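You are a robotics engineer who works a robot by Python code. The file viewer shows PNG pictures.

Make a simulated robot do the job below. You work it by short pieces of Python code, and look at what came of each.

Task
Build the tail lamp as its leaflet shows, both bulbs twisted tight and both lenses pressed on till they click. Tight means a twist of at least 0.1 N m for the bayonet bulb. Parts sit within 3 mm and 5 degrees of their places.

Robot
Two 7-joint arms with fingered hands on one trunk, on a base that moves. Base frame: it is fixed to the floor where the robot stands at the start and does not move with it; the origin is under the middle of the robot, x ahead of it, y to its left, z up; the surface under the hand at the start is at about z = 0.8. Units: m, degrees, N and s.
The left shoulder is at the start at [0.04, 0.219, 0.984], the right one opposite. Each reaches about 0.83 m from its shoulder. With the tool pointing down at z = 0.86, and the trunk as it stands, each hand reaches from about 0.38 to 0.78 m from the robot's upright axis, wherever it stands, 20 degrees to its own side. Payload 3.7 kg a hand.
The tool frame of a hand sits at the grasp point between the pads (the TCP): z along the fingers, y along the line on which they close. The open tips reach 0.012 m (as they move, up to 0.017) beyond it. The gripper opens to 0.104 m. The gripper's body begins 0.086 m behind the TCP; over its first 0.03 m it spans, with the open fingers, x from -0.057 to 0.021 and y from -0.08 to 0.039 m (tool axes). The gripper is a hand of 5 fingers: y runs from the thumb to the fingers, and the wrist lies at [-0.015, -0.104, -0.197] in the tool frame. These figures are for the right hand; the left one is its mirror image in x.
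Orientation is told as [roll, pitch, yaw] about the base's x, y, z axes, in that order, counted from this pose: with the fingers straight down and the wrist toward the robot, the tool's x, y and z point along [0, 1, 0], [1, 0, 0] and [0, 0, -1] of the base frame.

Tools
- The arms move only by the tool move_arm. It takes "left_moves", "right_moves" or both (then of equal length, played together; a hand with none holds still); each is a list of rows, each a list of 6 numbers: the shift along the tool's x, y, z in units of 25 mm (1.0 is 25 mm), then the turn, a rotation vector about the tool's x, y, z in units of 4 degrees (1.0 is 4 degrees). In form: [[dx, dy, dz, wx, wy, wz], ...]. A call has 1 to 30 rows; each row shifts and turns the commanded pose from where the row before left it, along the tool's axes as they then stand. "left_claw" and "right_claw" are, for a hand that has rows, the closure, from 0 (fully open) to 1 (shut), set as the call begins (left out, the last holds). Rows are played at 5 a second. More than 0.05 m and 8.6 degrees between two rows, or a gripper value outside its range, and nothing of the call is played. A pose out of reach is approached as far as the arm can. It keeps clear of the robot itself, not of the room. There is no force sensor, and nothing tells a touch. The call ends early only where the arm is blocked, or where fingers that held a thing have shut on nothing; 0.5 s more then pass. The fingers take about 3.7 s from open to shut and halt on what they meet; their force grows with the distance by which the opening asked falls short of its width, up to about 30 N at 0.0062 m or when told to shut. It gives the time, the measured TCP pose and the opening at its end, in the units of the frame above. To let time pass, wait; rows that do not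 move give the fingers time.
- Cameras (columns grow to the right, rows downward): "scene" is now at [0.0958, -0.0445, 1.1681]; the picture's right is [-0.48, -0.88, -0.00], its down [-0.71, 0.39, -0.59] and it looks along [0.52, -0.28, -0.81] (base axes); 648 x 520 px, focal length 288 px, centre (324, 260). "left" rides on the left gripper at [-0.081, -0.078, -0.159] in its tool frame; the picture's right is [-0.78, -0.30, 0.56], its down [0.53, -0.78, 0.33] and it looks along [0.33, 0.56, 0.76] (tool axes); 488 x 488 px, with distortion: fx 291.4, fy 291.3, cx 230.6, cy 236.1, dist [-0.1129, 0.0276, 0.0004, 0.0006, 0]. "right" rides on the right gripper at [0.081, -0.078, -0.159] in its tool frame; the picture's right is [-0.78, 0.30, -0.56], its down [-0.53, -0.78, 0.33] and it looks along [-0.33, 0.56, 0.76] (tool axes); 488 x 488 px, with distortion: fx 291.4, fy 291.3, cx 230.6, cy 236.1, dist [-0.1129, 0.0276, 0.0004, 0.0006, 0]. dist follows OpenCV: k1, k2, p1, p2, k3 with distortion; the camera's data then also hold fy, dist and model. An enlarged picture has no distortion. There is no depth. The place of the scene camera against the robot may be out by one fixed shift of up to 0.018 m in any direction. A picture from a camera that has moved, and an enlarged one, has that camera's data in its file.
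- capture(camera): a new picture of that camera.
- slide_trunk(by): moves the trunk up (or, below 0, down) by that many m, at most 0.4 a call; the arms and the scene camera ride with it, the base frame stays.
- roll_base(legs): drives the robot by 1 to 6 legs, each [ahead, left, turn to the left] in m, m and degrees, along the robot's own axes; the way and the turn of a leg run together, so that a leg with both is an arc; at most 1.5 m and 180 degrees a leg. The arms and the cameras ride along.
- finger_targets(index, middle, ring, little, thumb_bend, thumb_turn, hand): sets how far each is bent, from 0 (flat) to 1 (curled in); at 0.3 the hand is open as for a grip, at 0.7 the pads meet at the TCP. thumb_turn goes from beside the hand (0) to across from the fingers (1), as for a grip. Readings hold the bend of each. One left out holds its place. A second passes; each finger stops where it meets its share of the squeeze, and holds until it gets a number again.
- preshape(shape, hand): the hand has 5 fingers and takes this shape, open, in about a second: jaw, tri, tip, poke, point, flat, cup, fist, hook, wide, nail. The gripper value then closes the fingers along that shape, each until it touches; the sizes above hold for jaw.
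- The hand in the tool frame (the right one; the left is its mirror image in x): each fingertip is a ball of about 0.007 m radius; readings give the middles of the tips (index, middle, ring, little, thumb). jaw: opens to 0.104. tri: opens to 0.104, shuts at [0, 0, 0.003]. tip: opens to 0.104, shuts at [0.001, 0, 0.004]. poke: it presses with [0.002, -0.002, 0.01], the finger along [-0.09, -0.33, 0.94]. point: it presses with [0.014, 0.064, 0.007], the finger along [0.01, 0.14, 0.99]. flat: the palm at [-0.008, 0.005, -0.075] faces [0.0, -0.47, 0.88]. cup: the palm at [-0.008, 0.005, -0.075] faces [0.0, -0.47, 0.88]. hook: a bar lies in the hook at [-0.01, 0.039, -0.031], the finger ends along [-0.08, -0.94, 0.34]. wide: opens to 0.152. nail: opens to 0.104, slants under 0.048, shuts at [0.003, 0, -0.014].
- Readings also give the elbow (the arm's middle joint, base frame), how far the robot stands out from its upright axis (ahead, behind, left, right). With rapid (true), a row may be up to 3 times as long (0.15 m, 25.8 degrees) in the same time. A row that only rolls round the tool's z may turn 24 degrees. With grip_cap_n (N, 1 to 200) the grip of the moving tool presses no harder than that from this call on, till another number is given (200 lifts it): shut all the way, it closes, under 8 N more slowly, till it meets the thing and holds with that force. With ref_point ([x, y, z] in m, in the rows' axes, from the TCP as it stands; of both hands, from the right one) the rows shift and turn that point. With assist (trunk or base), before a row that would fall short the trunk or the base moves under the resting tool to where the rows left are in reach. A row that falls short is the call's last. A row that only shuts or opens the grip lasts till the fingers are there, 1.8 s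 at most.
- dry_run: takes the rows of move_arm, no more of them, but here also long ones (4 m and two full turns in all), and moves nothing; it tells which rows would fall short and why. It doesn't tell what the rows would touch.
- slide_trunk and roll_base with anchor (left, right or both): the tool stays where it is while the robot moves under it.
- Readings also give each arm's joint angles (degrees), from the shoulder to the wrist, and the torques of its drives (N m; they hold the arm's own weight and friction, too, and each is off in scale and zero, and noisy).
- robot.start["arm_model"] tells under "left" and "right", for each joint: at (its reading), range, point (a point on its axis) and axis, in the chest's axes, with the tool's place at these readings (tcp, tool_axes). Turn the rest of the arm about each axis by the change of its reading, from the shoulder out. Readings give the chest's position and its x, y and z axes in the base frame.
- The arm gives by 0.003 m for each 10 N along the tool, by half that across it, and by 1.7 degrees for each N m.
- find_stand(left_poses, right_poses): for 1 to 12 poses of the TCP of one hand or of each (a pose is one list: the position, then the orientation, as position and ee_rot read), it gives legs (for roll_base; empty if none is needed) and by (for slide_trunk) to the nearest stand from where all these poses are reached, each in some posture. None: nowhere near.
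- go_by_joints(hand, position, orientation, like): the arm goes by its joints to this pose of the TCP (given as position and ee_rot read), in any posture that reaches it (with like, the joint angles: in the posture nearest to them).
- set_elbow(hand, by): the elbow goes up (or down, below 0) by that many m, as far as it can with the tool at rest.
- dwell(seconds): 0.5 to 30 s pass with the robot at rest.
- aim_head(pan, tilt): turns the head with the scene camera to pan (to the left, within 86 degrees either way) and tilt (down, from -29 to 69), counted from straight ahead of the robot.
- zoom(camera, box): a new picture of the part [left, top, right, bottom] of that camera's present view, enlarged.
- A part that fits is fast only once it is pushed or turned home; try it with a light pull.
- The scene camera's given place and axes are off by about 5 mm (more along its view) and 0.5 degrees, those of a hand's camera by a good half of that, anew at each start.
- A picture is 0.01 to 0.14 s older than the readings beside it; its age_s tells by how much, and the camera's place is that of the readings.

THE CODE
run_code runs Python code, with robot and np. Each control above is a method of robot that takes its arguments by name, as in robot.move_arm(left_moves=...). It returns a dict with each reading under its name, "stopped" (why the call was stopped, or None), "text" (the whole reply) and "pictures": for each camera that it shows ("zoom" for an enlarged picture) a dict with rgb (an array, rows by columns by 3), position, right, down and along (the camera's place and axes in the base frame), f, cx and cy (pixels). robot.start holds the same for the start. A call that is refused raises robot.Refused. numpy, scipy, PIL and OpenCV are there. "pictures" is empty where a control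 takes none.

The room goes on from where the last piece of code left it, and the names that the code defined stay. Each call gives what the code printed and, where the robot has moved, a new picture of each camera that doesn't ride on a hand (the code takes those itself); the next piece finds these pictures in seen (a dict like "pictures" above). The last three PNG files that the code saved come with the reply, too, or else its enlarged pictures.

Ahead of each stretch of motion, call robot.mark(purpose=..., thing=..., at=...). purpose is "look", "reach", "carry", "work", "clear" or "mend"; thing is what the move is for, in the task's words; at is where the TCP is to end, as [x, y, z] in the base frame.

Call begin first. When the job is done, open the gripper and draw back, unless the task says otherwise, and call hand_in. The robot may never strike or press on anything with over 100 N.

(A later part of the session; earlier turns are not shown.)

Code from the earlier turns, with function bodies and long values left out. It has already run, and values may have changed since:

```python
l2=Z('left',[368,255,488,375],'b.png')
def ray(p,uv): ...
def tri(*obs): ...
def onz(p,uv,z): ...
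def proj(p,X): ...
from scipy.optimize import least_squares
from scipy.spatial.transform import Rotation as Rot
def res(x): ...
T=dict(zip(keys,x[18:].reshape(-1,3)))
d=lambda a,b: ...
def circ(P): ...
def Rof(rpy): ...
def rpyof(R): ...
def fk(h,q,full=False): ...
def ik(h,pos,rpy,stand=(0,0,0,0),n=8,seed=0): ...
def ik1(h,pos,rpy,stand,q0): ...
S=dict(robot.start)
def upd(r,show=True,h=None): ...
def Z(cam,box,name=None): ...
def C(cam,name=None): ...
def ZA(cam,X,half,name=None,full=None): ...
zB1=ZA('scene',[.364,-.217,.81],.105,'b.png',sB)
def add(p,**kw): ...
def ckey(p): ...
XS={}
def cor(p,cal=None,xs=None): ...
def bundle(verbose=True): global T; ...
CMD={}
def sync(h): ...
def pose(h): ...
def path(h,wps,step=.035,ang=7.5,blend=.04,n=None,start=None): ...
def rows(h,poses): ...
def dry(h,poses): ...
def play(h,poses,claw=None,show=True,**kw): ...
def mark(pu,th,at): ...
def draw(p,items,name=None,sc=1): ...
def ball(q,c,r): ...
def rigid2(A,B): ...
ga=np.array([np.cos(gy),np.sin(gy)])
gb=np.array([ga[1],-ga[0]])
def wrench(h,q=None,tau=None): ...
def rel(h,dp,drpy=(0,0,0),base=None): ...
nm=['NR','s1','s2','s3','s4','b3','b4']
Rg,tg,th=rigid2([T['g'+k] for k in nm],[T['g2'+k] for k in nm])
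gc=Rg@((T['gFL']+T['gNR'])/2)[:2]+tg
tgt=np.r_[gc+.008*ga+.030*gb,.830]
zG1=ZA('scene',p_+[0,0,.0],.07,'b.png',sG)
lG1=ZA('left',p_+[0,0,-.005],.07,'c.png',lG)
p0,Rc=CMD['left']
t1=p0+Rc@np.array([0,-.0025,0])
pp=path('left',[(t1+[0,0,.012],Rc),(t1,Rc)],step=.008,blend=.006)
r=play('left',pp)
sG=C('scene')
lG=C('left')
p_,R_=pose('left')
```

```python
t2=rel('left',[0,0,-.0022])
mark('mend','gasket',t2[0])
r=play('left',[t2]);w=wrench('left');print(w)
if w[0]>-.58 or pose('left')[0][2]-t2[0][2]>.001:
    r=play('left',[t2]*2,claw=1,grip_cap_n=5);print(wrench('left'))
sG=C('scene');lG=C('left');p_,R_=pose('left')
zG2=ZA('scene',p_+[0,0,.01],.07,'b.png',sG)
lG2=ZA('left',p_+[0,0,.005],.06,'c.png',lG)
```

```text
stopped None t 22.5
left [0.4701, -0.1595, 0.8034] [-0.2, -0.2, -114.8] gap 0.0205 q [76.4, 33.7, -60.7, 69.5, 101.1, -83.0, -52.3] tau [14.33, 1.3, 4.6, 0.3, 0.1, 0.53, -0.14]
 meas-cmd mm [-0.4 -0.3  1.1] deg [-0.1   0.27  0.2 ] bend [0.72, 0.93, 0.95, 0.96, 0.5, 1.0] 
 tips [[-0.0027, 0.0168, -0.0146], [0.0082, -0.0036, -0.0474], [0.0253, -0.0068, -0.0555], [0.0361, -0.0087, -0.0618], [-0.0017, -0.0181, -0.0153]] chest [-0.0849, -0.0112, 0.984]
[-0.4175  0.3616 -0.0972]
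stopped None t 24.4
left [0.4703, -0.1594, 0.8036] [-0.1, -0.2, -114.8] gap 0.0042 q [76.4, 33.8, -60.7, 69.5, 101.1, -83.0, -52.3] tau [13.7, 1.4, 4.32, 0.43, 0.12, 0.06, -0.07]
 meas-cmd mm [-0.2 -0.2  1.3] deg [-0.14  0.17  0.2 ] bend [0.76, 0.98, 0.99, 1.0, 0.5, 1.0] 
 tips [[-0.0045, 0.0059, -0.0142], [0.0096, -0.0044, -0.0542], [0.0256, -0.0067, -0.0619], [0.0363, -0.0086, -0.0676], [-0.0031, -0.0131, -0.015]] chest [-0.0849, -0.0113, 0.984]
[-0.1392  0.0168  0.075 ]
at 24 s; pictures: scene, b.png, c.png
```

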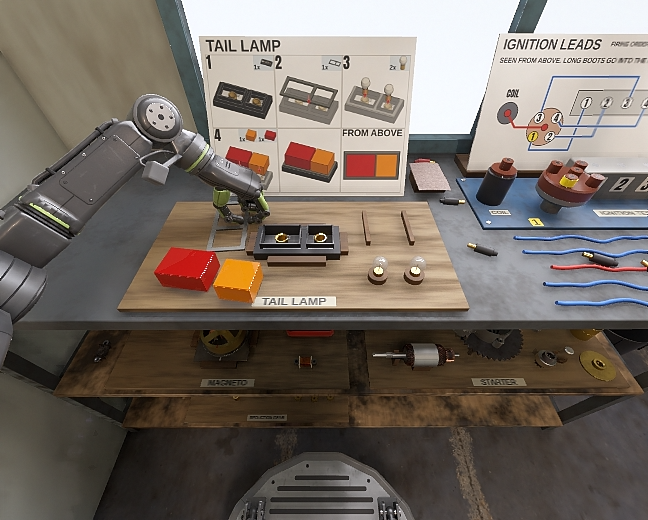

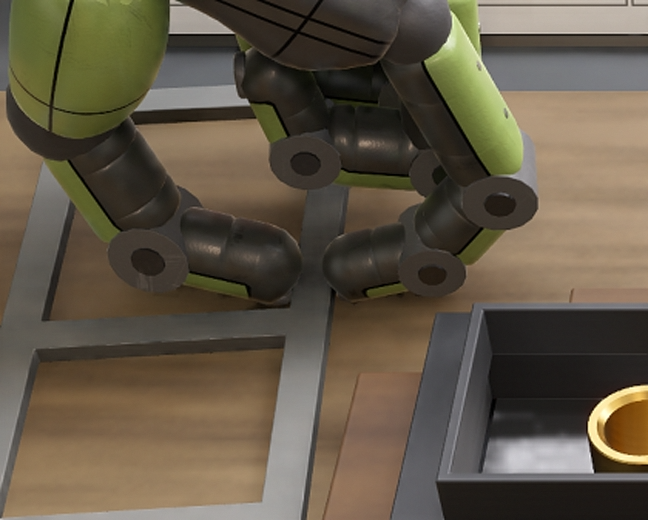

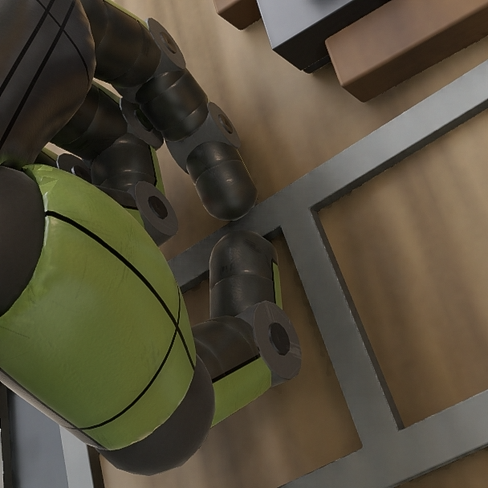

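```python
pp=[rel('left',[0,0,z]) for z in (.002,.007,.015,.023,.031,.038)]
mark('carry','gasket',pp[-1][0])
r=play('left',pp)
print(wrench('left'))
sH=C('scene');lH=C('left','a.png');p_,R_=pose('left')
zH1=ZA('scene',p_+R_@[0,-.02,0.005],.1,'b.png',sH)
lH1=ZA('left',p_+R_@[-.01,-.02,0],.07,'c.png',lH)
```

```text
stopped None t 26.0
left [0.4689, -0.1603, 0.8392] [-0.2, -0.1, -114.8] gap 0.0022 q [79.8, 33.1, -59.4, 68.9, 101.8, -86.5, -50.1] tau [15.8, 1.65, 5.45, 0.76, 0.41, 0.6, -0.08]
 meas-cmd mm [-1.6 -1.1 -1.1] deg [-0.01  0.22  0.2 ] bend [0.76, 0.99, 1.0, 1.0, 0.5, 1.0] 
 tips [[-0.0041, 0.0058, -0.0137], [0.0085, -0.0037, -0.0568], [0.0245, -0.0041, -0.0645], [0.0363, -0.0072, -0.0685], [-0.0031, -0.0131, -0.015]] chest [-0.0846, -0.0114, 0.984]
[-0.7038  0.2028 -0.0527]
at 26 s; pictures: scene, a.png, b.png, c.png
```

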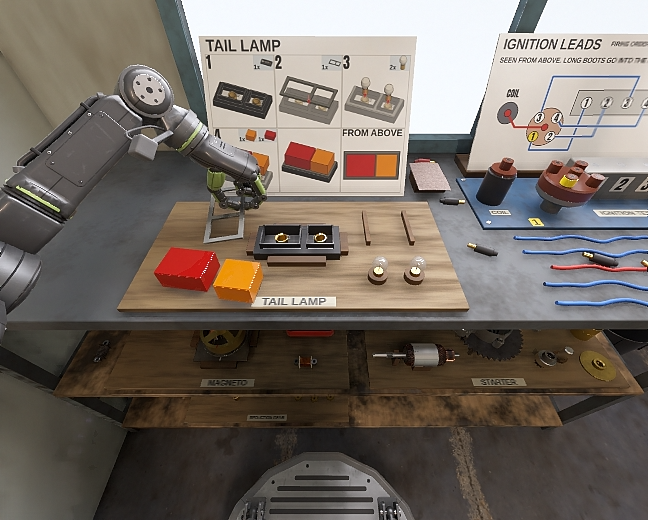

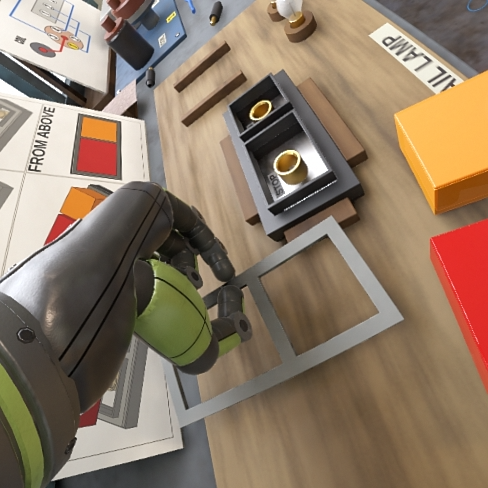

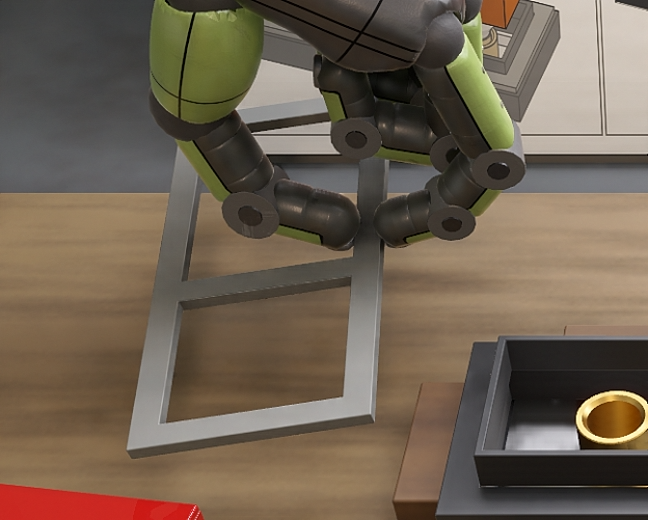

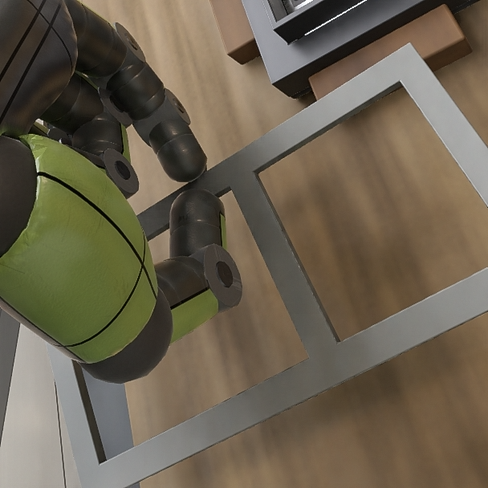

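```python
def frame2(o,yaw): return np.array(o,float),Rot.from_euler('z',yaw,degrees=True).as_matrix()
o_,Rl=frame2((T['gFL']+T['gNR'])/2,-26.75)
for k in ['FL','FR','NR','b1','b2','b3','b4','s1','s2','s3','s4']: print(k,(Rl.T@(T['g'+k]-o_)*1000).round(1))
hc=(T['c1FL']+T['c1NL']+T['c2FR']+T['c2NR'])/4
o_,Rl=frame2(hc,60.25);print(hc)
for k in ['c1FL','c1NL','c1FR','c1NR','c2FL','c2NL','c2FR','c2NR','hFL','hNL','hFR','hNR','s1','s2']: print(k,(Rl.T@(T[k]-o_)*1000).round(1))
GM={k:np.array(v+(0,))/1000 for k,v in dict(FL=(73,34),FR=(73,-34),NL=(-73,34),NR=(-73,-34),b1=(64.8,25.9),b2=(64.8,-25.9),b3=(-6.4,-25.9),b4=(-6.4,25.9),s1=(-15.2,25.9),s2=(-15.2,-25.9),s3=(-64.8,-25.9),s4=(-64.8,25.9)).items()}
def fitpose(M,obs,init,prior=None):
    o0,Ri=init
    def f(x):
        R=Rot.from_rotvec(x[3:]).as_matrix()@Ri;r=[]
        for p,dct in obs:
            r.append((proj(cor(p),np.array([M[k] for k in dct])@R.T+o0+x[:3])-np.array(list(dct.values()))).ravel())
        if prior is not None:r.append(x/prior)
        return np.concatenate(r)
    s_=least_squares(f,np.zeros(6),x_scale=.001);print('rms px',np.sqrt(np.mean(s_.fun**2)).round(2),'max',np.abs(s_.fun).max().round(1))
    return o0+s_.x[:3],Rot.from_rotvec(s_.x[3:]).as_matrix()@Ri
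def eul(R): return Rot.from_matrix(R).as_euler('xyz',degrees=True).round(2)
oH=[(zH1,dict(NL=(126,450),NR=(376,414),s4=(158,424),s3=(344,396),s1=(177,302),s2=(353,276),b4=(181,282),b3=(354,257))),
(lH1,dict(NR=(408,42),s3=(399,79),s2=(253,171),s1=(337,344),b3=(229,186),b4=(309,357),b1=(99,463))),(lH,dict(NL=(403,319),s4=(380,313),FL=(181,428)))]
for ob in (oH[:1],oH[1:],oH):
    G=fitpose(GM,ob,frame2([.476,-.126,.848],-25));print(G[0],eul(G[1]),R_.T@(G[0]-p_))
Gt=(R_.T@(G[0]-p_),R_.T@G[1])
print({k:(G[0]+G[1]@GM[k]).round(4) for k in ['FL','FR','NL','NR']})
```

```text
FL [73.  34.1  0. ]
FR [ 72.7 -33.5  -0. ]
NR [-73.  -34.1  -0. ]
b1 [64.7 25.6 -0. ]
b2 [ 64.5 -25.5   0. ]
b3 [ -6.6 -25.8  -0. ]
b4 [-6.6 25.9  0. ]
s1 [-15.2  25.8   0. ]
s2 [-15.4 -25.7  -0. ]
s3 [-64.7 -25.9   0. ]
s4 [-64.6  25.9   0.1]
[ 0.3575 -0.2178  0.84  ]
c1FL [ 63.9 -24.6   0.1]
c1NL [63.7 24.7  0.2]
c1FR [ -6.  -24.5  -0.1]
c1NR [-5.8 24.7 -0.2]
c2FL [-16.2 -24.7   0. ]
c2NL [-16.   24.9  -0. ]
c2FR [-63.9 -24.7  -0.1]
c2NR [-63.7  24.6  -0.2]
hFL [ 74.9 -35.8 -12. ]
hNL [ 74.7  35.8 -12.2]
hFR [-74.8 -35.7 -12.1]
hNR [-74.5  36.1 -11.9]
s1 [29.1 -0.1 -9.3]
s2 [-39.7  -0.1  -9.2]
rms px 0.79 max 2.0
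[ 0.4718 -0.1265  0.8465] [ -4.35  -2.98 -21.76] [-0.0116 -0.0319 -0.0073]
rms px 0.69 max 1.2
[ 0.4743 -0.1254  0.845 ] [ -4.97  -3.84 -22.33] [-0.0097 -0.0339 -0.0058]
rms px 1.9 max 4.8
[ 0.4746 -0.1263  0.8443] [ -4.18  -3.57 -21.94] [-0.0092 -0.0333 -0.0052]
{'FL': array([ 0.555 , -0.1221,  0.8464]), 'FR': array([ 0.5293, -0.1849,  0.8514]), 'NL': array([ 0.4198, -0.0676,  0.8373]), 'NR': array([ 0.3942, -0.1304,  0.8423])}
at 26 s; pictures: none, as the robot has not moved
```

```python
G=fitpose(GM,oH[1:],G);Gt=(R_.T@(G[0]-p_),R_.T@G[1])
def tool_for(obj,inhand):
    R=obj[1]@inhand[1].T;return obj[0]-R@inhand[0],R
def E(r,p,y): return Rot.from_euler('xyz',[r,p,y],degrees=True).as_matrix()
tp=tool_for((np.r_[hc[:2],.856],E(-5,-.3,60.25)),Gt);print(tp[0],rpyof(tp[1]))
p0,Rc=CMD['left']
pp=path('left',[(p0+[-.003,0,.028],Rc),(tp[0]+[0,0,.014],tp[1]),tp],step=.02,ang=6.5,blend=.02)
r=dry('left',pp)
if 'every row' in r['text']:
    mark('carry','gasket',tp[0])
    r=play('left',pp);print(wrench('left'))
sI=C('scene');lI=C('left','a.png');p_,R_=pose('left')
zI1=ZA('scene',hc,.095,'b.png',sI)
lI1=ZA('left',hc+[-.01,-.02,0],.075,'c.png',lI)
```

```text
rms px 0.69 max 1.2
[ 0.3912 -0.228   0.8497] [ -3.7309  -0.2796 -32.2075]
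17 every row is in reach
left fingertips at the last pose, as now bent (base frame): [[0.394, -0.234, 0.863], [0.394, -0.217, 0.906], [0.402, -0.201, 0.912], [0.407, -0.189, 0.916], [0.379, -0.223, 0.865]]
stopped None t 29.8
left [0.3912, -0.2282, 0.8508] [-3.7, 0.1, -32.4] gap 0.0021 q [86.4, 27.9, -73.5, 103.9, 56.3, -89.4, 69.9] tau [13.88, 1.16, 6.22, -0.36, -0.4, 0.56, -0.07]
 meas-cmd mm [-0.  -0.2  1.1] deg [ 0.23  0.3  -0.19] bend [0.76, 0.99, 1.0, 1.0, 0.5, 1.0] 
 tips [[-0.0042, 0.0049, -0.0139], [0.0085, -0.0037, -0.0568], [0.0245, -0.0041, -0.0645], [0.0363, -0.0072, -0.0685], [-0.0019, -0.0132, -0.0136]] chest [-0.0869, -0.0117, 0.9825]
[-0.5674 -0.2683  0.2898]
at 30 s; pictures: scene, a.png, b.png, c.png
```

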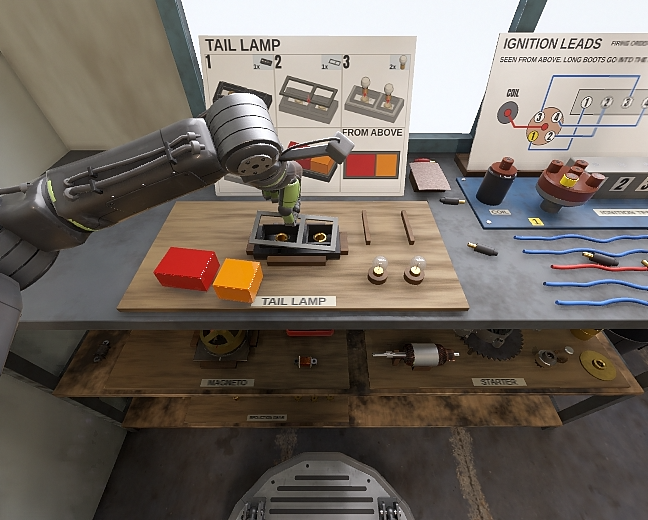

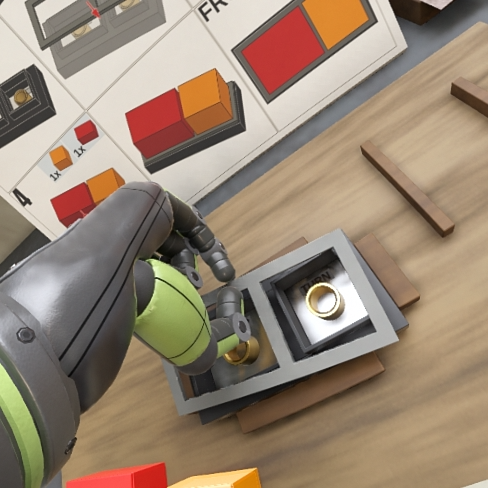

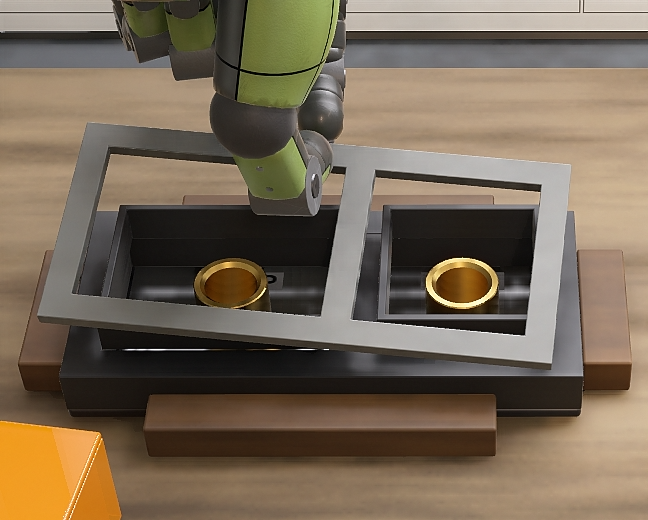

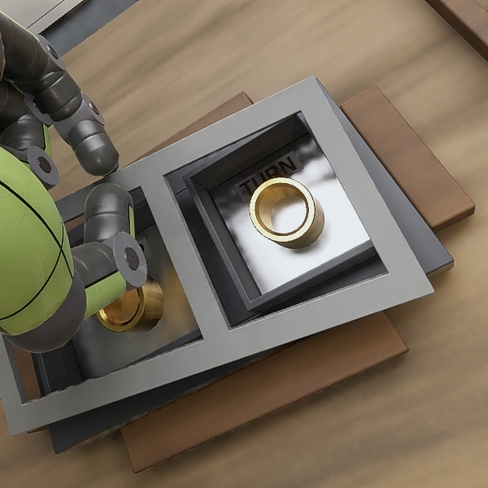

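```python
HM={k:np.array(v)/1000 for k,v in dict(c1FL=(63.9,-24.8,0),c1NL=(63.9,24.8,0),c1FR=(-5.9,-24.8,0),c1NR=(-5.9,24.8,0),c2FL=(-16.1,-24.8,0),c2NL=(-16.1,24.8,0),c2FR=(-63.9,-24.8,0),c2NR=(-63.9,24.8,0),hFL=(74.8,-35.9,-12),hNL=(74.8,35.9,-12),hFR=(-74.8,-35.9,-12),hNR=(-74.8,35.9,-12),s1=(29.1,0,-9.2),s2=(-39.8,0,-9.2)).items()}
HO,HR=frame2(hc,60.25)
W={k:HO+HR@v for k,v in HM.items()}
def register(obs,sig=(.0012,.0012,.0012,.002,.002,.002)):
    key=ckey(obs[0][0])
    def f(x):
        r=[x/np.array(sig)]
        for p,dct in obs: r.append(((proj(cor(p,None,{key:x}),np.array([W.get(k,T.get(k)) for k in dct]))-np.array(list(dct.values())))/.8).ravel())
        return np.concatenate(r)
    s_=least_squares(f,np.zeros(6),x_scale=.001);XS[key]=s_.x;print('reg',key[0],(s_.x[:3]*1000).round(1),np.degrees(s_.x[3:]).round(2),'res',(s_.fun[6:]*.8).round(1))
register([(zI1,dict(hFR=(574,211),hNR=(584,377),hNL=(59,377),c1FL=(120,205),c2FL=(383,205),c2NL=(377,319),s1=(231,284),s2=(462,283)))])
register([(lI1,dict(hNR=(454,260),hNL=(53,452),c2FL=(182,177),c2NL=(248,311),s2=(282,209)))])
oI=[(zI1,dict(FR=(87,123),FL=(37,316),NR=(571,165),NL=(552,363),b2=(109,147),b1=(71,293),b3=(346,166),b4=(321,316),s2=(376,169),s1=(352,319),s3=(542,184),s4=(525,334))),
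(lI1,dict(NR=(313,75),NL=(434,290),s3=(301,109),s4=(389,272),s2=(161,174),s1=(231,328),b3=(140,184),b4=(204,337),b1=(22,403),FL=(10,434)))]
def rep(G): print('in housing frame mm',(HR.T@(G[0]-HO)*1000).round(1),eul(HR.T@G[1]))
for ob in (oI[:1],oI[1:],oI):
    G=fitpose(GM,ob,(HO+[0,0,.016],HR));rep(G)
print({k:(HR.T@(G[0]+G[1]@(GM[k]-[0,0,.004])-HO)*1000).round(1) for k in ['b1','b2','s3','s4']})
```

```text
reg scene [-0.1  0.1  0.2] [0.02 0.01 0.04] res [ 0.  -0.3 -0.5 -0.1 -0.   0.3  0.3 -0.   0.8 -0.1  0.5  0.7 -0.6 -0.7 -0.4  0.2]
reg left [ 1.3  1.1 -0.9] [-0.07  0.05 -0.09] res [ 0.1  0.8  1.3  1.1  0.3 -1.2 -0.4 -0.6 -0.9 -0.1]
rms px 0.66 max 1.1
in housing frame mm [3.6 0.8 9.6] [-14.3   -1.64  -5.7 ]
rms px 0.65 max 1.5
in housing frame mm [3.6 1.2 9.6] [-16.77  -2.52  -5.72]
rms px 0.79 max 2.4
in housing frame mm [3.6 1.  9.7] [-14.42  -1.58  -5.81]
{'b1': array([70.7, 18.4,  1.2]), 'b2': array([ 65.3, -31.5,  14.1]), 's3': array([-63.6, -18.4,  10.5]), 's4': array([-58.1,  31.5,  -2.4])}
at 30 s; pictures: none, as the robot has not moved
```

```python
pl=np.array([.0065,-.030,-.002])
def gasket_move(G,target_h,dyaw):
    pw=G[0]+G[1]@pl;print('pinch now',(HR.T@(pw-HO)*1000).round(1),'tool',(pose('left')[1].T@(pw-pose('left')[0])*1000).round(1))
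    Rz=E(0,0,dyaw);p0,Rc=CMD['left'];tw=HO+HR@np.array(target_h)/1000
    return tw+Rz@(p0-pw),Rz@Rc
tp=gasket_move(G,[6.5,-27.8,10],5.8)
mark('carry','gasket',tp[0])
r=play('left',path('left',[tp],n=4));print(wrench('left'))
sJ=C('scene');lJ=C('left');p_,R_=pose('left')
zJ1=ZA('scene',hc,.095,'b.png',sJ)
lJ1=ZA('left',hc+[-.01,-.015,0],.075,'c.png',lJ)
```

```text
pinch now [  6.9 -29.1  15.4] tool [-1.3 -5.3 -4.5]
stopped None t 30.9
left [0.3885, -0.2276, 0.8444] [-3.7, -0.2, -26.4] gap 0.0021 q [86.0, 26.4, -74.5, 104.4, 53.7, -93.1, 76.8] tau [14.3, 0.12, 5.85, -0.52, -0.56, 0.21, 0.03]
 meas-cmd mm [-1.6 -0.4  0.1] deg [0.06 0.06 0.01] bend [0.76, 0.99, 1.0, 1.0, 0.5, 1.0] 
 tips [[-0.0039, 0.0058, -0.0129], [0.0085, -0.0037, -0.0568], [0.0245, -0.0041, -0.0645], [0.0363, -0.0072, -0.0685], [-0.0007, -0.0134, -0.0142]] chest [-0.087, -0.0117, 0.9825]
[-0.5924 -0.0793  0.0222]
at 31 s; pictures: scene, b.png, c.png
```

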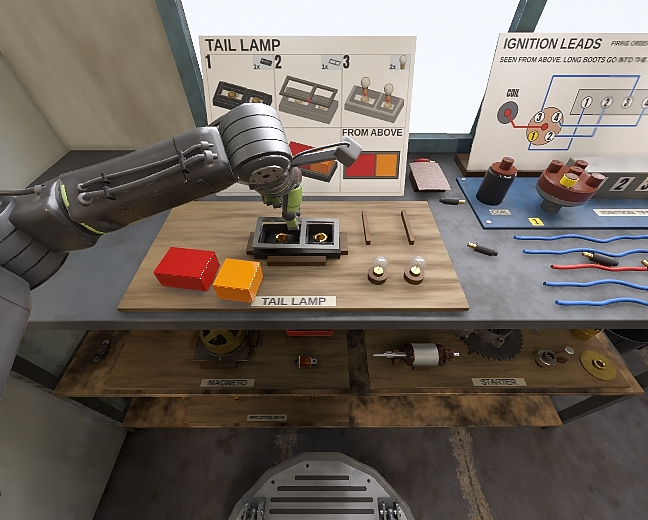

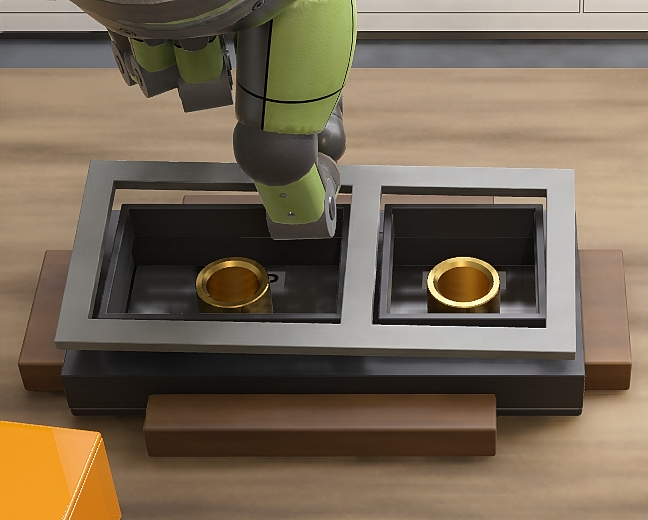

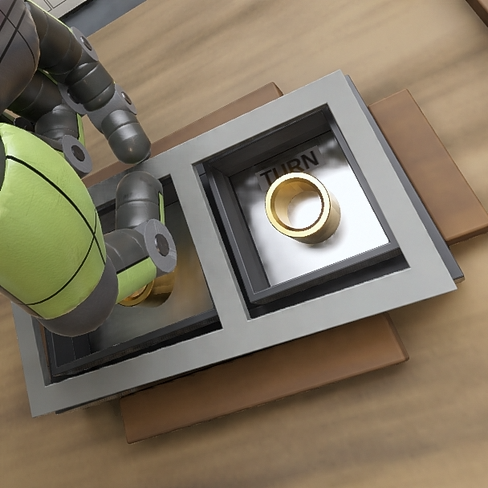

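```python
register([(zJ1,dict(hNR=(585,376),hNL=(61,375),c1FL=(122,204),c2FL=(384,204),c2FR=(542,204),c2NL=(378,318),c2NR=(546,318),s1=(232.5,282.5),s2=(463.5,282.5)))])
register([(lJ1,dict(hNR=(465,275),c2NR=(399,246),c2NL=(250,301),c1NR=(219,315),s2=(297.5,205)))])
oJ=[(zJ1,dict(FR=(90,160),FL=(54,341),NR=(574,169),NL=(576,352),b2=(114,180),b1=(88,318),b3=(352,185),b4=(341,323),s2=(381,185),s1=(372,324),s3=(547,189),s4=(546,328))),
(lJ1,dict(NR=(340,69),NL=(457,287),s3=(327,103),s4=(411,267),s2=(190,163),s1=(249,319),b3=(169,173),b4=(223,327),b1=(45,387),FL=(32,417)))]
for ob in (oJ[:1],oJ[1:],oJ):
    G=fitpose(GM,ob,(HO+[0,0,.016],HR));rep(G)
print({k:(HR.T@(G[0]+G[1]@(GM[k]-[0,0,.004])-HO)*1000).round(1) for k in ['b1','b2','b4','s1','s3','s4']})
tp=gasket_move(G,[6.5,-29.5,6],0)
```

```text
reg scene [-0.1  0.4 -0.6] [ 0.01 -0.02 -0.  ] res [-0.7 -0.3 -0.2  0.7  0.  -0.2  1.1 -0.1  0.2 -0.1  0.7  0.4  0.4  0.4 -0.6 -0.5 -0.8 -0.4]
reg left [1.7 0.7 0.1] [0.04 0.03 0.04] res [-1.   1.   1.8  0.5 -0.5  1.4  1.8 -1.9 -2.1 -1.1]
rms px 0.43 max 1.0
in housing frame mm [0.4 3.4 6.1] [-8.29 -0.51 -1.16]
rms px 0.42 max 0.8
in housing frame mm [0.5 3.4 4.7] [-10.32  -1.32  -1.23]
rms px 0.91 max 2.5
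in housing frame mm [0.3 3.4 5.9] [-8.49 -0.34 -1.34]
{'b1': array([65.7, 26.9, -1.5]), 'b2': array([ 64.5, -24.3,   6.1]), 'b4': array([-5.4, 28.6, -1.9]), 's1': array([-14.2,  28.8,  -2. ]), 's3': array([-65.1, -21.3,   5.4]), 's4': array([-63.8,  30. ,  -2.3])}
pinch now [  6.1 -26.7   8.4] tool [-0.7 -5.1 -4. ]
at 31 s; pictures: none, as the robot has not moved
```

```python
tp=gasket_move(G,[6.5,-29.9,4.0],1.25)
mark('carry','gasket',tp[0])
r=play('left',path('left',[tp],n=3));print(wrench('left'))
sJ=C('scene');lJ=C('left');p_,R_=pose('left')
zJ1=ZA('scene',hc,.095,'b.png',sJ)
lJ1=ZA('left',hc+[-.01,-.015,0],.075,'c.png',lJ)
```

```text
pinch now [  6.1 -26.7   8.4] tool [-0.7 -5.1 -4. ]
stopped None t 32.0
left [0.3935, -0.23, 0.8405] [-4.2, -0.1, -25.0] gap 0.0021 q [85.6, 26.2, -74.5, 103.6, 53.2, -93.0, 77.5] tau [14.24, 1.21, 6.18, -0.42, -0.5, 0.45, 0.01]
 meas-cmd mm [ 0.4 -1.7  0.6] deg [-0.35  0.36  0.16] bend [0.76, 0.99, 1.0, 1.0, 0.5, 1.0] 
 tips [[-0.0039, 0.0058, -0.0129], [0.0085, -0.0037, -0.0568], [0.0245, -0.0041, -0.0645], [0.0363, -0.0072, -0.0685], [-0.0009, -0.014, -0.0155]] chest [-0.0871, -0.0117, 0.9825]
[-0.5857 -0.2704  0.1913]
at 32 s; pictures: scene, b.png, c.png
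```

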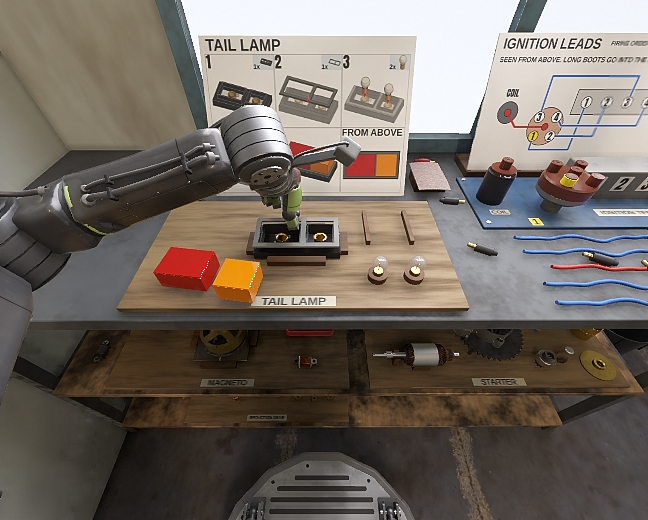

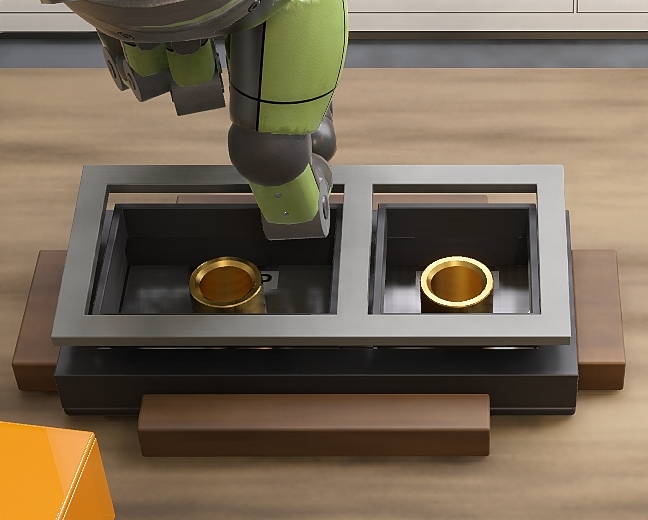

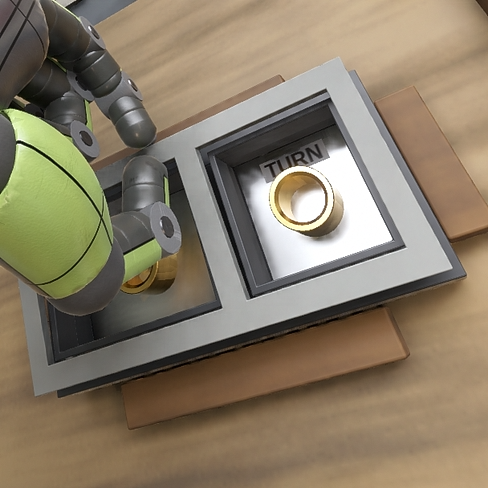

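```python
register([(zJ1,dict(hNR=(579,376),hNL=(54.5,375),c1FL=(116,204),c2FL=(378,204),c2FR=(536,204),s1=(226,282.5),s2=(457,282)))])
register([(lJ1,dict(hNR=(466,274),hFR=(355,69),hNL=(57,397),c2NR=(403,245),c2NL=(252,297),c2FL=(208,153),s2=(301,198.5)))])
oJ=[(zJ1,dict(FR=(84,165),FL=(50,337),NR=(564,164),NL=(571,338),b2=(107,184),b1=(84,314),b3=(344,184),b4=(337,314),s2=(373,184),s1=(368,314),s3=(537,183),s4=(541,314))),
(lJ1,dict(NR=(339,56),NL=(453,267),s3=(326,89),s4=(408,248),s2=(195,147),s1=(248,299),b3=(174,156),b4=(223,307),b1=(48,365),FL=(35,395)))]
for ob in (oJ[:1],oJ[1:],oJ):
    G=fitpose(GM,ob,(HO+[0,0,.016],HR));rep(G)
print({k:(HR.T@(G[0]+G[1]@(GM[k]-[0,0,.004])-HO)*1000).round(1) for k in ['b1','b2','b4','s1','s3','s4']})
tp=gasket_move(G,[6.5,-29.5,6],0)
```

```text
reg scene [-0.3  0.3 -0.3] [ 0.   -0.   -0.01] res [-0.6 -0.2  0.   0.8 -0.2 -0.2  1.1 -0.1  0.2 -0.  -0.3 -0.4 -0.3  0.1]
reg left [ 0.   1.8 -1.5] [-0.11 -0.04 -0.06] res [ 0.2  1.4 -1.2  0.6  0.5  0.7  1.4  0.   0.8 -1.9 -1.  -0.1 -1.1 -0.4]
rms px 0.67 max 1.6
in housing frame mm [ 0.7 -0.   4.8] [-5.06 -0.02  0.08]
rms px 0.49 max 1.0
in housing frame mm [ 0.5 -0.1  4.5] [-6.27 -0.89  0.04]
rms px 0.73 max 1.6
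in housing frame mm [ 0.6 -0.   4.8] [-5.08 -0.03  0.02]
{'b1': array([65.4, 25.4, -1.5]), 'b2': array([ 65.4, -26.2,   3.1]), 'b4': array([-5.8, 25.4, -1.5]), 's1': array([-14.6,  25.4,  -1.5]), 's3': array([-64.2, -26.2,   3. ]), 's4': array([-64.2,  25.4,  -1.6])}
pinch now [  7.1 -30.1   5.4] tool [ 0.1 -7.2 -5. ]
at 32 s; pictures: none, as the robot has not moved
```

```python
tp=gasket_move(G,[6.5,-30.0,3.6],0)
mark('carry','gasket',tp[0])
r=play('left',[tp],show=False)
mark('clear','gasket',tp[0])
r=play('left',[tp],claw=.78);print(wrench('left'))
sJ=C('scene');lJ=C('left');p_,R_=pose('left')
zJ1=ZA('scene',hc,.095,'b.png',sJ)
lJ1=ZA('left',hc+[-.01,-.015,0],.075,'c.png',lJ)
```

```text
pinch now [  7.1 -30.1   5.4] tool [ 0.1 -7.2 -5. ]
stopped None t 33.8
left [0.3914, -0.231, 0.839] [-4.0, -0.1, -25.1] gap 0.0228 q [85.4, 26.1, -74.7, 103.6, 52.9, -93.0, 77.7] tau [14.36, 0.95, 6.17, -0.04, -0.49, 0.33, -0.1]
 meas-cmd mm [-1.3 -2.2  0.9] deg [-0.17  0.28  0.06] bend [0.72, 0.93, 0.96, 0.97, 0.5, 1.0] 
 tips [[-0.002, 0.0191, -0.0134], [0.0073, -0.004, -0.0477], [0.0246, -0.0081, -0.0561], [0.0357, -0.0066, -0.0626], [-0.0018, -0.0193, -0.0141]] chest [-0.087, -0.0118, 0.9825]
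[-0.5548 -0.113   0.2103]
at 34 s; pictures: scene, b.png, c.png
```

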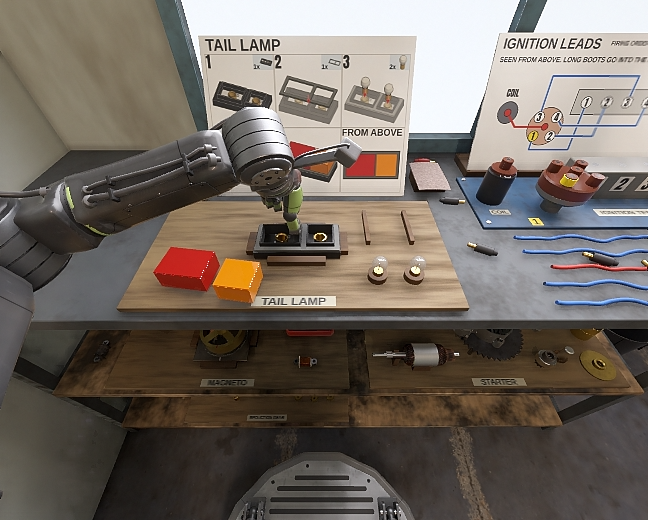

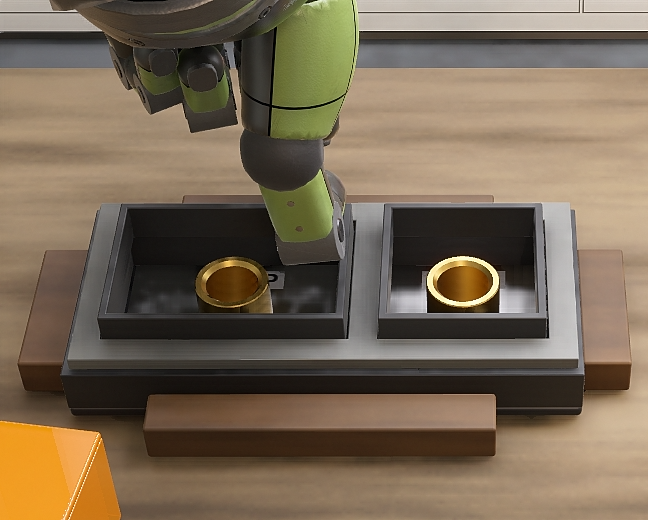

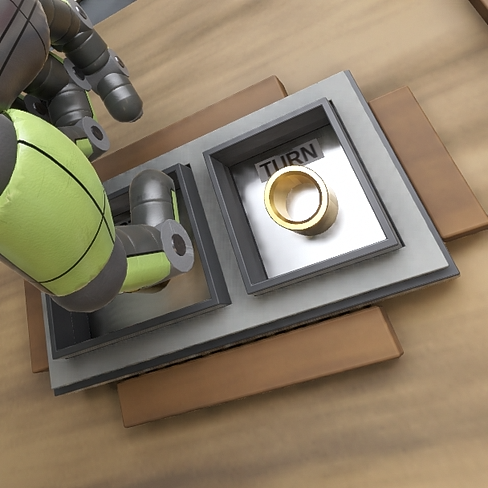

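```python
p0,Rc=CMD['left']
pp=path('left',[(p0+[0,0.005,.055],Rc),([.41,.04,.93],[0,0,-37.7])],step=.04,blend=.04)
r=dry('left',pp)
if 'every row' in r['text']:
    mark('clear','gasket',pp[-1][0])
    r=play('left',pp,claw=.2);print(wrench('left'))
sK=C('scene');lK=C('left','a.png')
zK1=ZA('scene',[.211,-.323,.835],.06,'b.png',sK)
lK1=ZA('left',hc+[0,0,-.01],.10,'c.png',lK)
```

```text
10 every row is in reach
left fingertips at the last pose, as now bent (base frame): [[0.424, 0.026, 0.943], [0.412, 0.049, 0.977], [0.42, 0.064, 0.985], [0.426, 0.073, 0.992], [0.393, 0.05, 0.945]]
stopped None t 36.9
left [0.4097, 0.0385, 0.9282] [-0.2, -0.1, -37.9] gap 0.0798 q [88.3, 75.1, -56.2, 125.5, 83.7, -88.6, 41.3] tau [7.67, 0.36, 5.23, -1.96, -0.33, 0.91, -0.02]
 meas-cmd mm [-0.3 -1.5 -1.8] deg [-0.22  0.04 -0.2 ] bend [0.38, 0.93, 0.95, 0.96, 0.4, 0.99] 
 tips [[-0.0001, 0.0479, 0.0044], [0.008, -0.0042, -0.0465], [0.025, -0.0066, -0.0549], [0.0367, -0.008, -0.0619], [-0.0009, -0.0489, 0.0034]] chest [-0.0861, -0.0094, 0.983]
[-0.9012 -0.2699  0.2284]
at 37 s; pictures: scene, a.png, b.png, c.png
```

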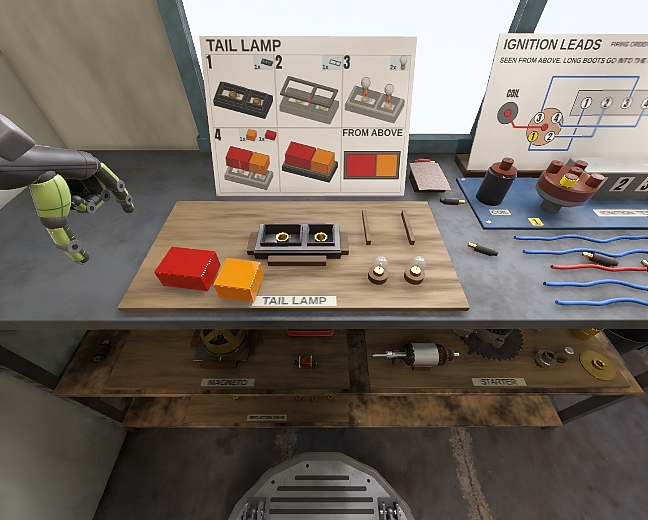

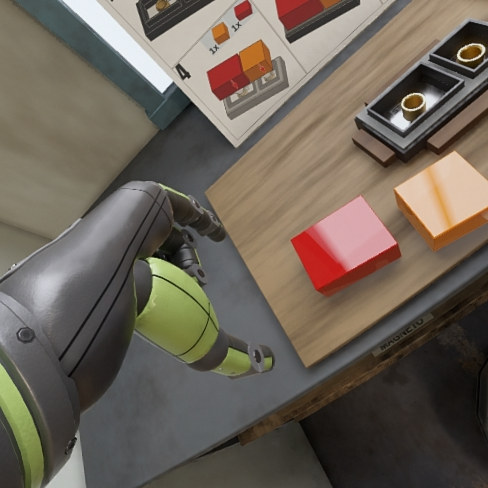

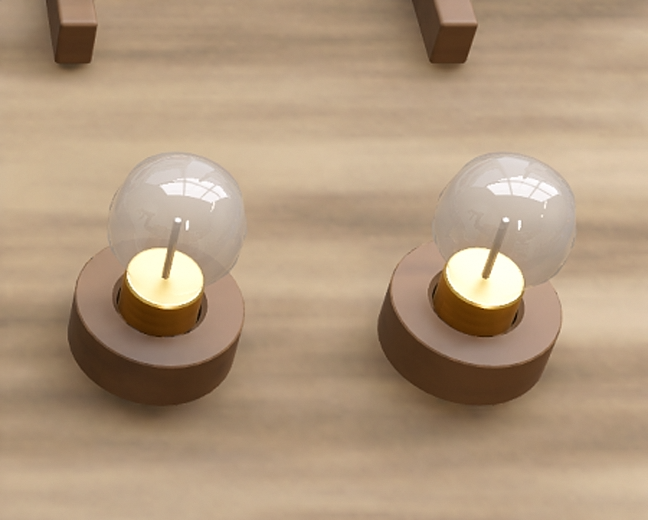

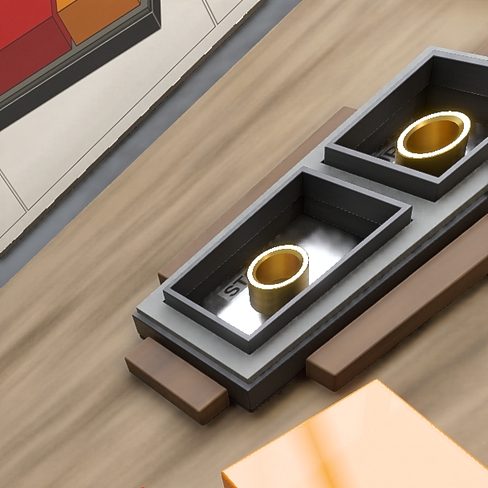

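```python
q=cor(zK1)
def axis_dist(q,uv,c):
    o,dd=ray(q,uv);t=(c[:2]-o[:2])@dd[:2]/(dd[:2]@dd[:2]);X=o+t*dd;return X[2],np.linalg.norm(X[:2]-c[:2])
print(T['u1cap'],T['u1fil'],T['u2cap'],proj(q,np.array([T['u1cap'],T['u1fil'],T['u2cap']])))
sil=[(176,152),(145,160),(121,186),(108,228),(112,254),(210,163),(236,194),(246,228),(240,258),(222,279)]
def fe(x):
    r=[]
    for uv in sil:
        o,dd=ray(q,uv);sc=np.array([x[1],x[1],x[2]]);c=np.r_[T['u1cap'][:2]+x[3]*q['right'][:2],x[0]]
        oo=(o-c)/sc;d2=dd/sc;d2/=np.linalg.norm(d2);r.append(np.linalg.norm(oo-(oo@d2)*d2)-1)
    return r
s_=least_squares(fe,[.844,.0125,.013,0],x_scale=.001);print(s_.x,s_.fun)
print('cap r',circ([onz(q,u,T['u1cap'][2]) for u in [(126,277),(204,277),(165,247),(165,308)]]))
for z in (.819,.821,.823): print(z,circ([onz(q,u,z) for u in [(73,301),(245,303),(160,368),(100,350),(220,348)]]))
q=cor(zB1);print('socket',circ([onz(q,u,.8308) for u in [(410,246),(481,246),(445,222),(445,270)]]),circ([onz(q,u,.8308) for u in [(416,246),(475,246),(445,226),(445,266)]]))
print('floor',tri((cor(zB1),(129,231)),(cor(l2),(151,171))),tri((cor(zB1),(326,231)),(cor(lK1),(303,216))))
def chest(): return np.array(S['chest position']),np.array(S['chest axes']).T
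st=(-.087,-.011,-30,0)
qa=np.array(S['right_joint angles']);qb,e,_=ik1('right',[.196,-.35,.92],[0,0,45],st,np.array([75,45,-55,110,100,-83,-20]));print(qb,e)
cp,cR=chest()
for t in np.linspace(0,1,11):
    a,b,P,A=fk('right',qa+(qb-qa)*t,True);print((cp+cR@a).round(3),rpyof(cR@b).round(0),(cp+cR@P[3]).round(2))
```

```text
[ 0.2257 -0.2977  0.8291] [ 0.2257 -0.2977  0.8447] [ 0.1961 -0.3496  0.829 ] [[165.1763 276.7475]
 [177.6686 221.4338]
 [483.7041 276.5874]]
[ 0.8432  0.0123  0.0146 -0.0001] [ 0.0186  0.0297 -0.0105 -0.0105 -0.0069 -0.018  -0.0403  0.0104  0.0308 -0.0079]
cap r (array([ 0.2256, -0.2976]), np.float64(0.007421161637293563))
0.819 (array([ 0.2279, -0.299 ]), np.float64(0.016382167569570536))
0.821 (array([ 0.2267, -0.2978]), np.float64(0.016292681900288444))
0.823 (array([ 0.2255, -0.2965]), np.float64(0.016203196231008576))
socket (array([ 0.3379, -0.2525]), np.float64(0.010940505363237618)) (array([ 0.3378, -0.2525]), np.float64(0.009103811116232548))
floor (array([ 0.4073, -0.1742,  0.8173]), [np.float64(0.9), np.float64(0.9)]) (array([ 0.3743, -0.2287,  0.8196]), [np.float64(0.8), np.float64(0.8)])
[ 83.5081  52.7593 -55.5312 108.9093 107.2763 -83.3926 -16.1694] 1.6614299158140765e-05
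[-0.053 -0.594  1.122] [ -0.   0. -30.] [-0.32 -0.47  1.09]
[-0.051 -0.604  1.084] [  3.   0. -27.] [-0.32 -0.48  1.06]
[-0.037 -0.605  1.046] [  6.   0. -23.] [-0.32 -0.49  1.03]
[-0.014 -0.598  1.012] [  9.  -0. -17.] [-0.31 -0.5   1.  ]
[ 0.018 -0.583  0.983] [ 10.  -1. -10.] [-0.29 -0.51  0.98]
[ 0.055 -0.559  0.961] [11. -2. -3.] [-0.27 -0.52  0.96]
[ 0.092 -0.526  0.945] [11. -3.  6.] [-0.24 -0.52  0.95]
[ 0.128 -0.487  0.935] [ 9. -4. 15.] [-0.21 -0.53  0.95]
[ 0.159 -0.442  0.929] [ 7. -4. 25.] [-0.17 -0.53  0.95]
[ 0.182 -0.395  0.924] [ 4. -3. 35.] [-0.14 -0.53  0.96]
[ 0.197 -0.348  0.919] [-0. -0. 45.] [-0.1  -0.53  0.97]
at 37 s; pictures: none, as the robot has not moved
```

```python
b2=T['u2cap'].copy();b1=T['u1cap'].copy()
tgt=[b2[0],b2[1],.905]
mark('reach','bulb',tgt)
r=upd(robot.preshape(shape='tri',hand='right'),False);print(r['right_fingertips'])
r=upd(robot.go_by_joints(hand='right',position=[float(a) for a in tgt],orientation=[0,0,45],like=[82,53,-55,109,106,-83,-16]),True,'right');sync('right');print(wrench('right'),r['chest position'])
sL=C('scene');rL=C('right','a.png');p_,R_=pose('right')
zL1=ZA('scene',[.205,-.335,.865],.09,'b.png',sL)
rL1=ZA('right',[.211,-.323,.835],.06,'c.png',rL)
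```

```text
[[0.0087, 0.0577, 0.0029], [-0.0086, 0.0588, 0.004], [-0.0251, -0.0067, -0.053], [-0.0367, -0.0106, -0.057], [-0.0001, -0.0587, 0.002]]
stopped None t 41.1
right [0.1964, -0.3487, 0.9038] [0.1, 0.1, 45.0] gap 0.1021 q [-36.1, 131.7, 42.5, 110.3, 144.9, -47.7, -42.5] tau [10.75, 3.63, 4.78, -3.41, 0.56, 0.48, -0.24]
[-1.013   0.171  -0.4294] [-0.085, -0.0092, 0.9846]
at 41 s; pictures: scene, a.png, b.png, c.png
```

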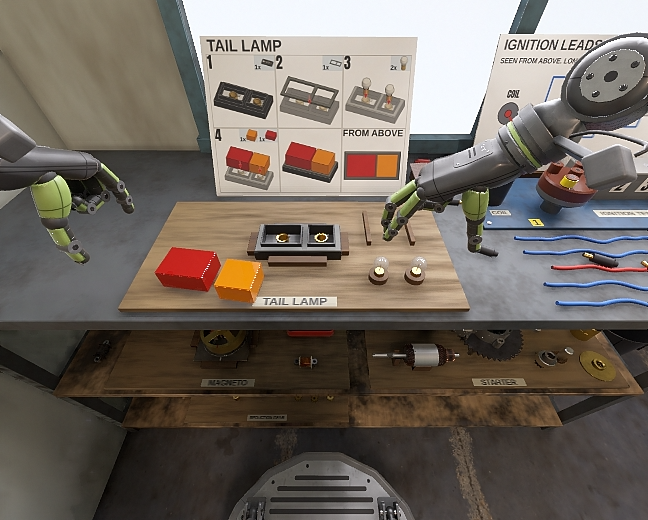

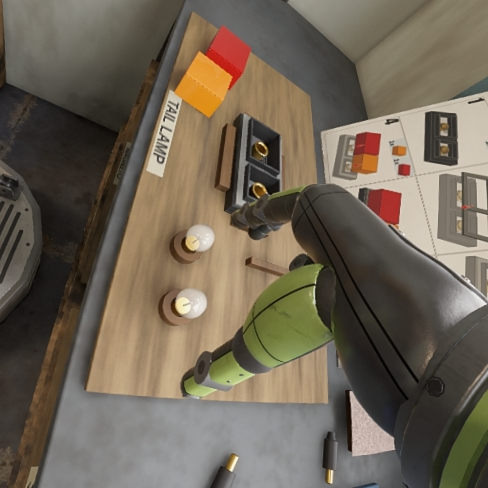

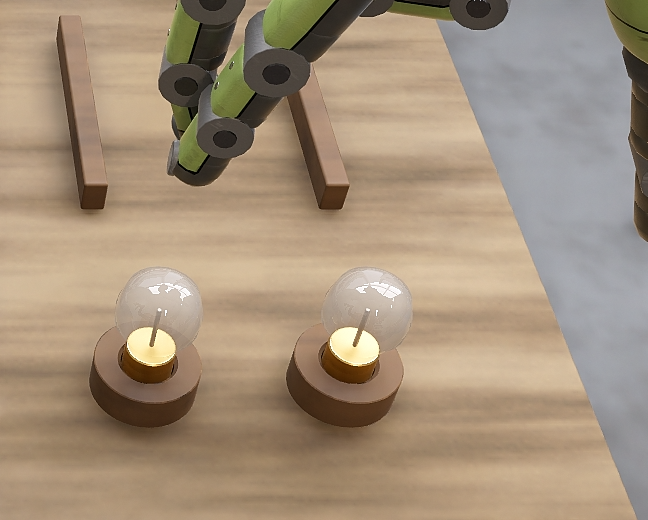

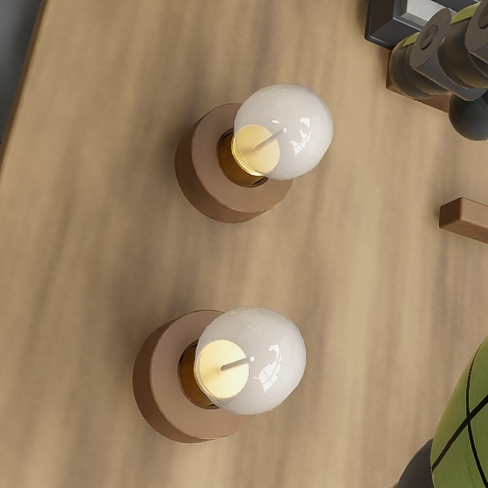

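```python
def dl(h,wps):
    r=robot.dry_run(**{h+'_moves':rows(h,[(np.array(p,float),Rof(o)) for p,o in wps])});print(r['text'].split('\n'+h+' fingertips')[0]);return r
for sk in ('s2','s1'):
    x_,y_=W[sk][:2];print(sk)
    dl('right',[([b2[0],b2[1],.85],[0,0,45]),([b2[0],b2[1],.895],[0,0,45]),([x_,y_,.895],[0,0,45]),([x_,y_,.855],[0,0,45]),([x_,y_,.855],[0,0,15]),([x_,y_,.855],[0,0,-15]),([x_,y_,.855],[0,0,-45]),([x_,y_,.855],[0,0,-65])])
print(S['text'])
```

```text
s2
right hand would fall short: row 3, 4, 5, 6, 7, 8 (row 3: joint 1, 2 at its end (1 is at the shoulder); short by 0.033 m and 0.0 degrees; another posture of the arm reaches the last pose; with assist the robot looks for a place from which the rows are in reach)
s1
right hand would fall short: row 3, 4, 5, 6, 7, 8 (row 3: joint 1, 2 at its end (1 is at the shoulder); short by 0.094 m and 0.0 degrees; another posture of the arm reaches the last pose; with assist the robot looks for a place from which the rows are in reach)
time_s: 41.1
left_position: [0.41, 0.0386, 0.9276]
left_ee_rot: [-0.4, 0.0, -37.8]
left_finger_gap: 0.0798
left_shape: nail
left_bend: [0.38, 0.93, 0.95, 0.96, 0.4, 0.99]
left_fingertips: [[-0.0001, 0.0479, 0.0044], [0.008, -0.0042, -0.0465], [0.025, -0.0066, -0.0549], [0.0367, -0.008, -0.0619], [-0.0009, -0.0489, 0.0034]]
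left_joint angles: [88.1, 75.2, -56.3, 125.5, 83.6, -88.4, 41.2]
left_joint torques: [8.13, 1.42, 5.38, -1.69, -0.29, 0.85, -0.04]
left_elbow: [0.2943, 0.3742, 0.9925]
right_position: [0.1964, -0.3487, 0.9038]
right_ee_rot: [0.1, 0.1, 45.0]
right_finger_gap: 0.1021
right_shape: tri
right_bend: [0.31, 0.3, 0.95, 0.96, 0.3, 0.97]
right_fingertips: [[0.0087, 0.0577, 0.0029], [-0.0086, 0.0588, 0.004], [-0.0244, -0.0068, -0.0553], [-0.0366, -0.0087, -0.0623], [0.0008, -0.0603, 0.0014]]
right_joint angles: [-36.1, 131.7, 42.5, 110.3, 144.9, -47.7, -42.5]
right_joint torques: [10.75, 3.63, 4.78, -3.41, 0.56, 0.48, -0.24]
right_elbow: [-0.1522, -0.4864, 1.1532]
trunk travel left (down, up): [-0.221, 0.251]
robot x, y, heading: [-0.089, -0.0109, -30.0]
stands out: [0.481, 0.429, 0.594, 0.526]
chest position: [-0.085, -0.0092, 0.9846]
chest axes: [[0.8663, -0.4995, -0.0006], [0.4995, 0.8663, -0.0004], [0.0007, 0.0001, 1.0]]
head pan, tilt: [0.0, 48.0]
at 41 s; pictures: scene
```

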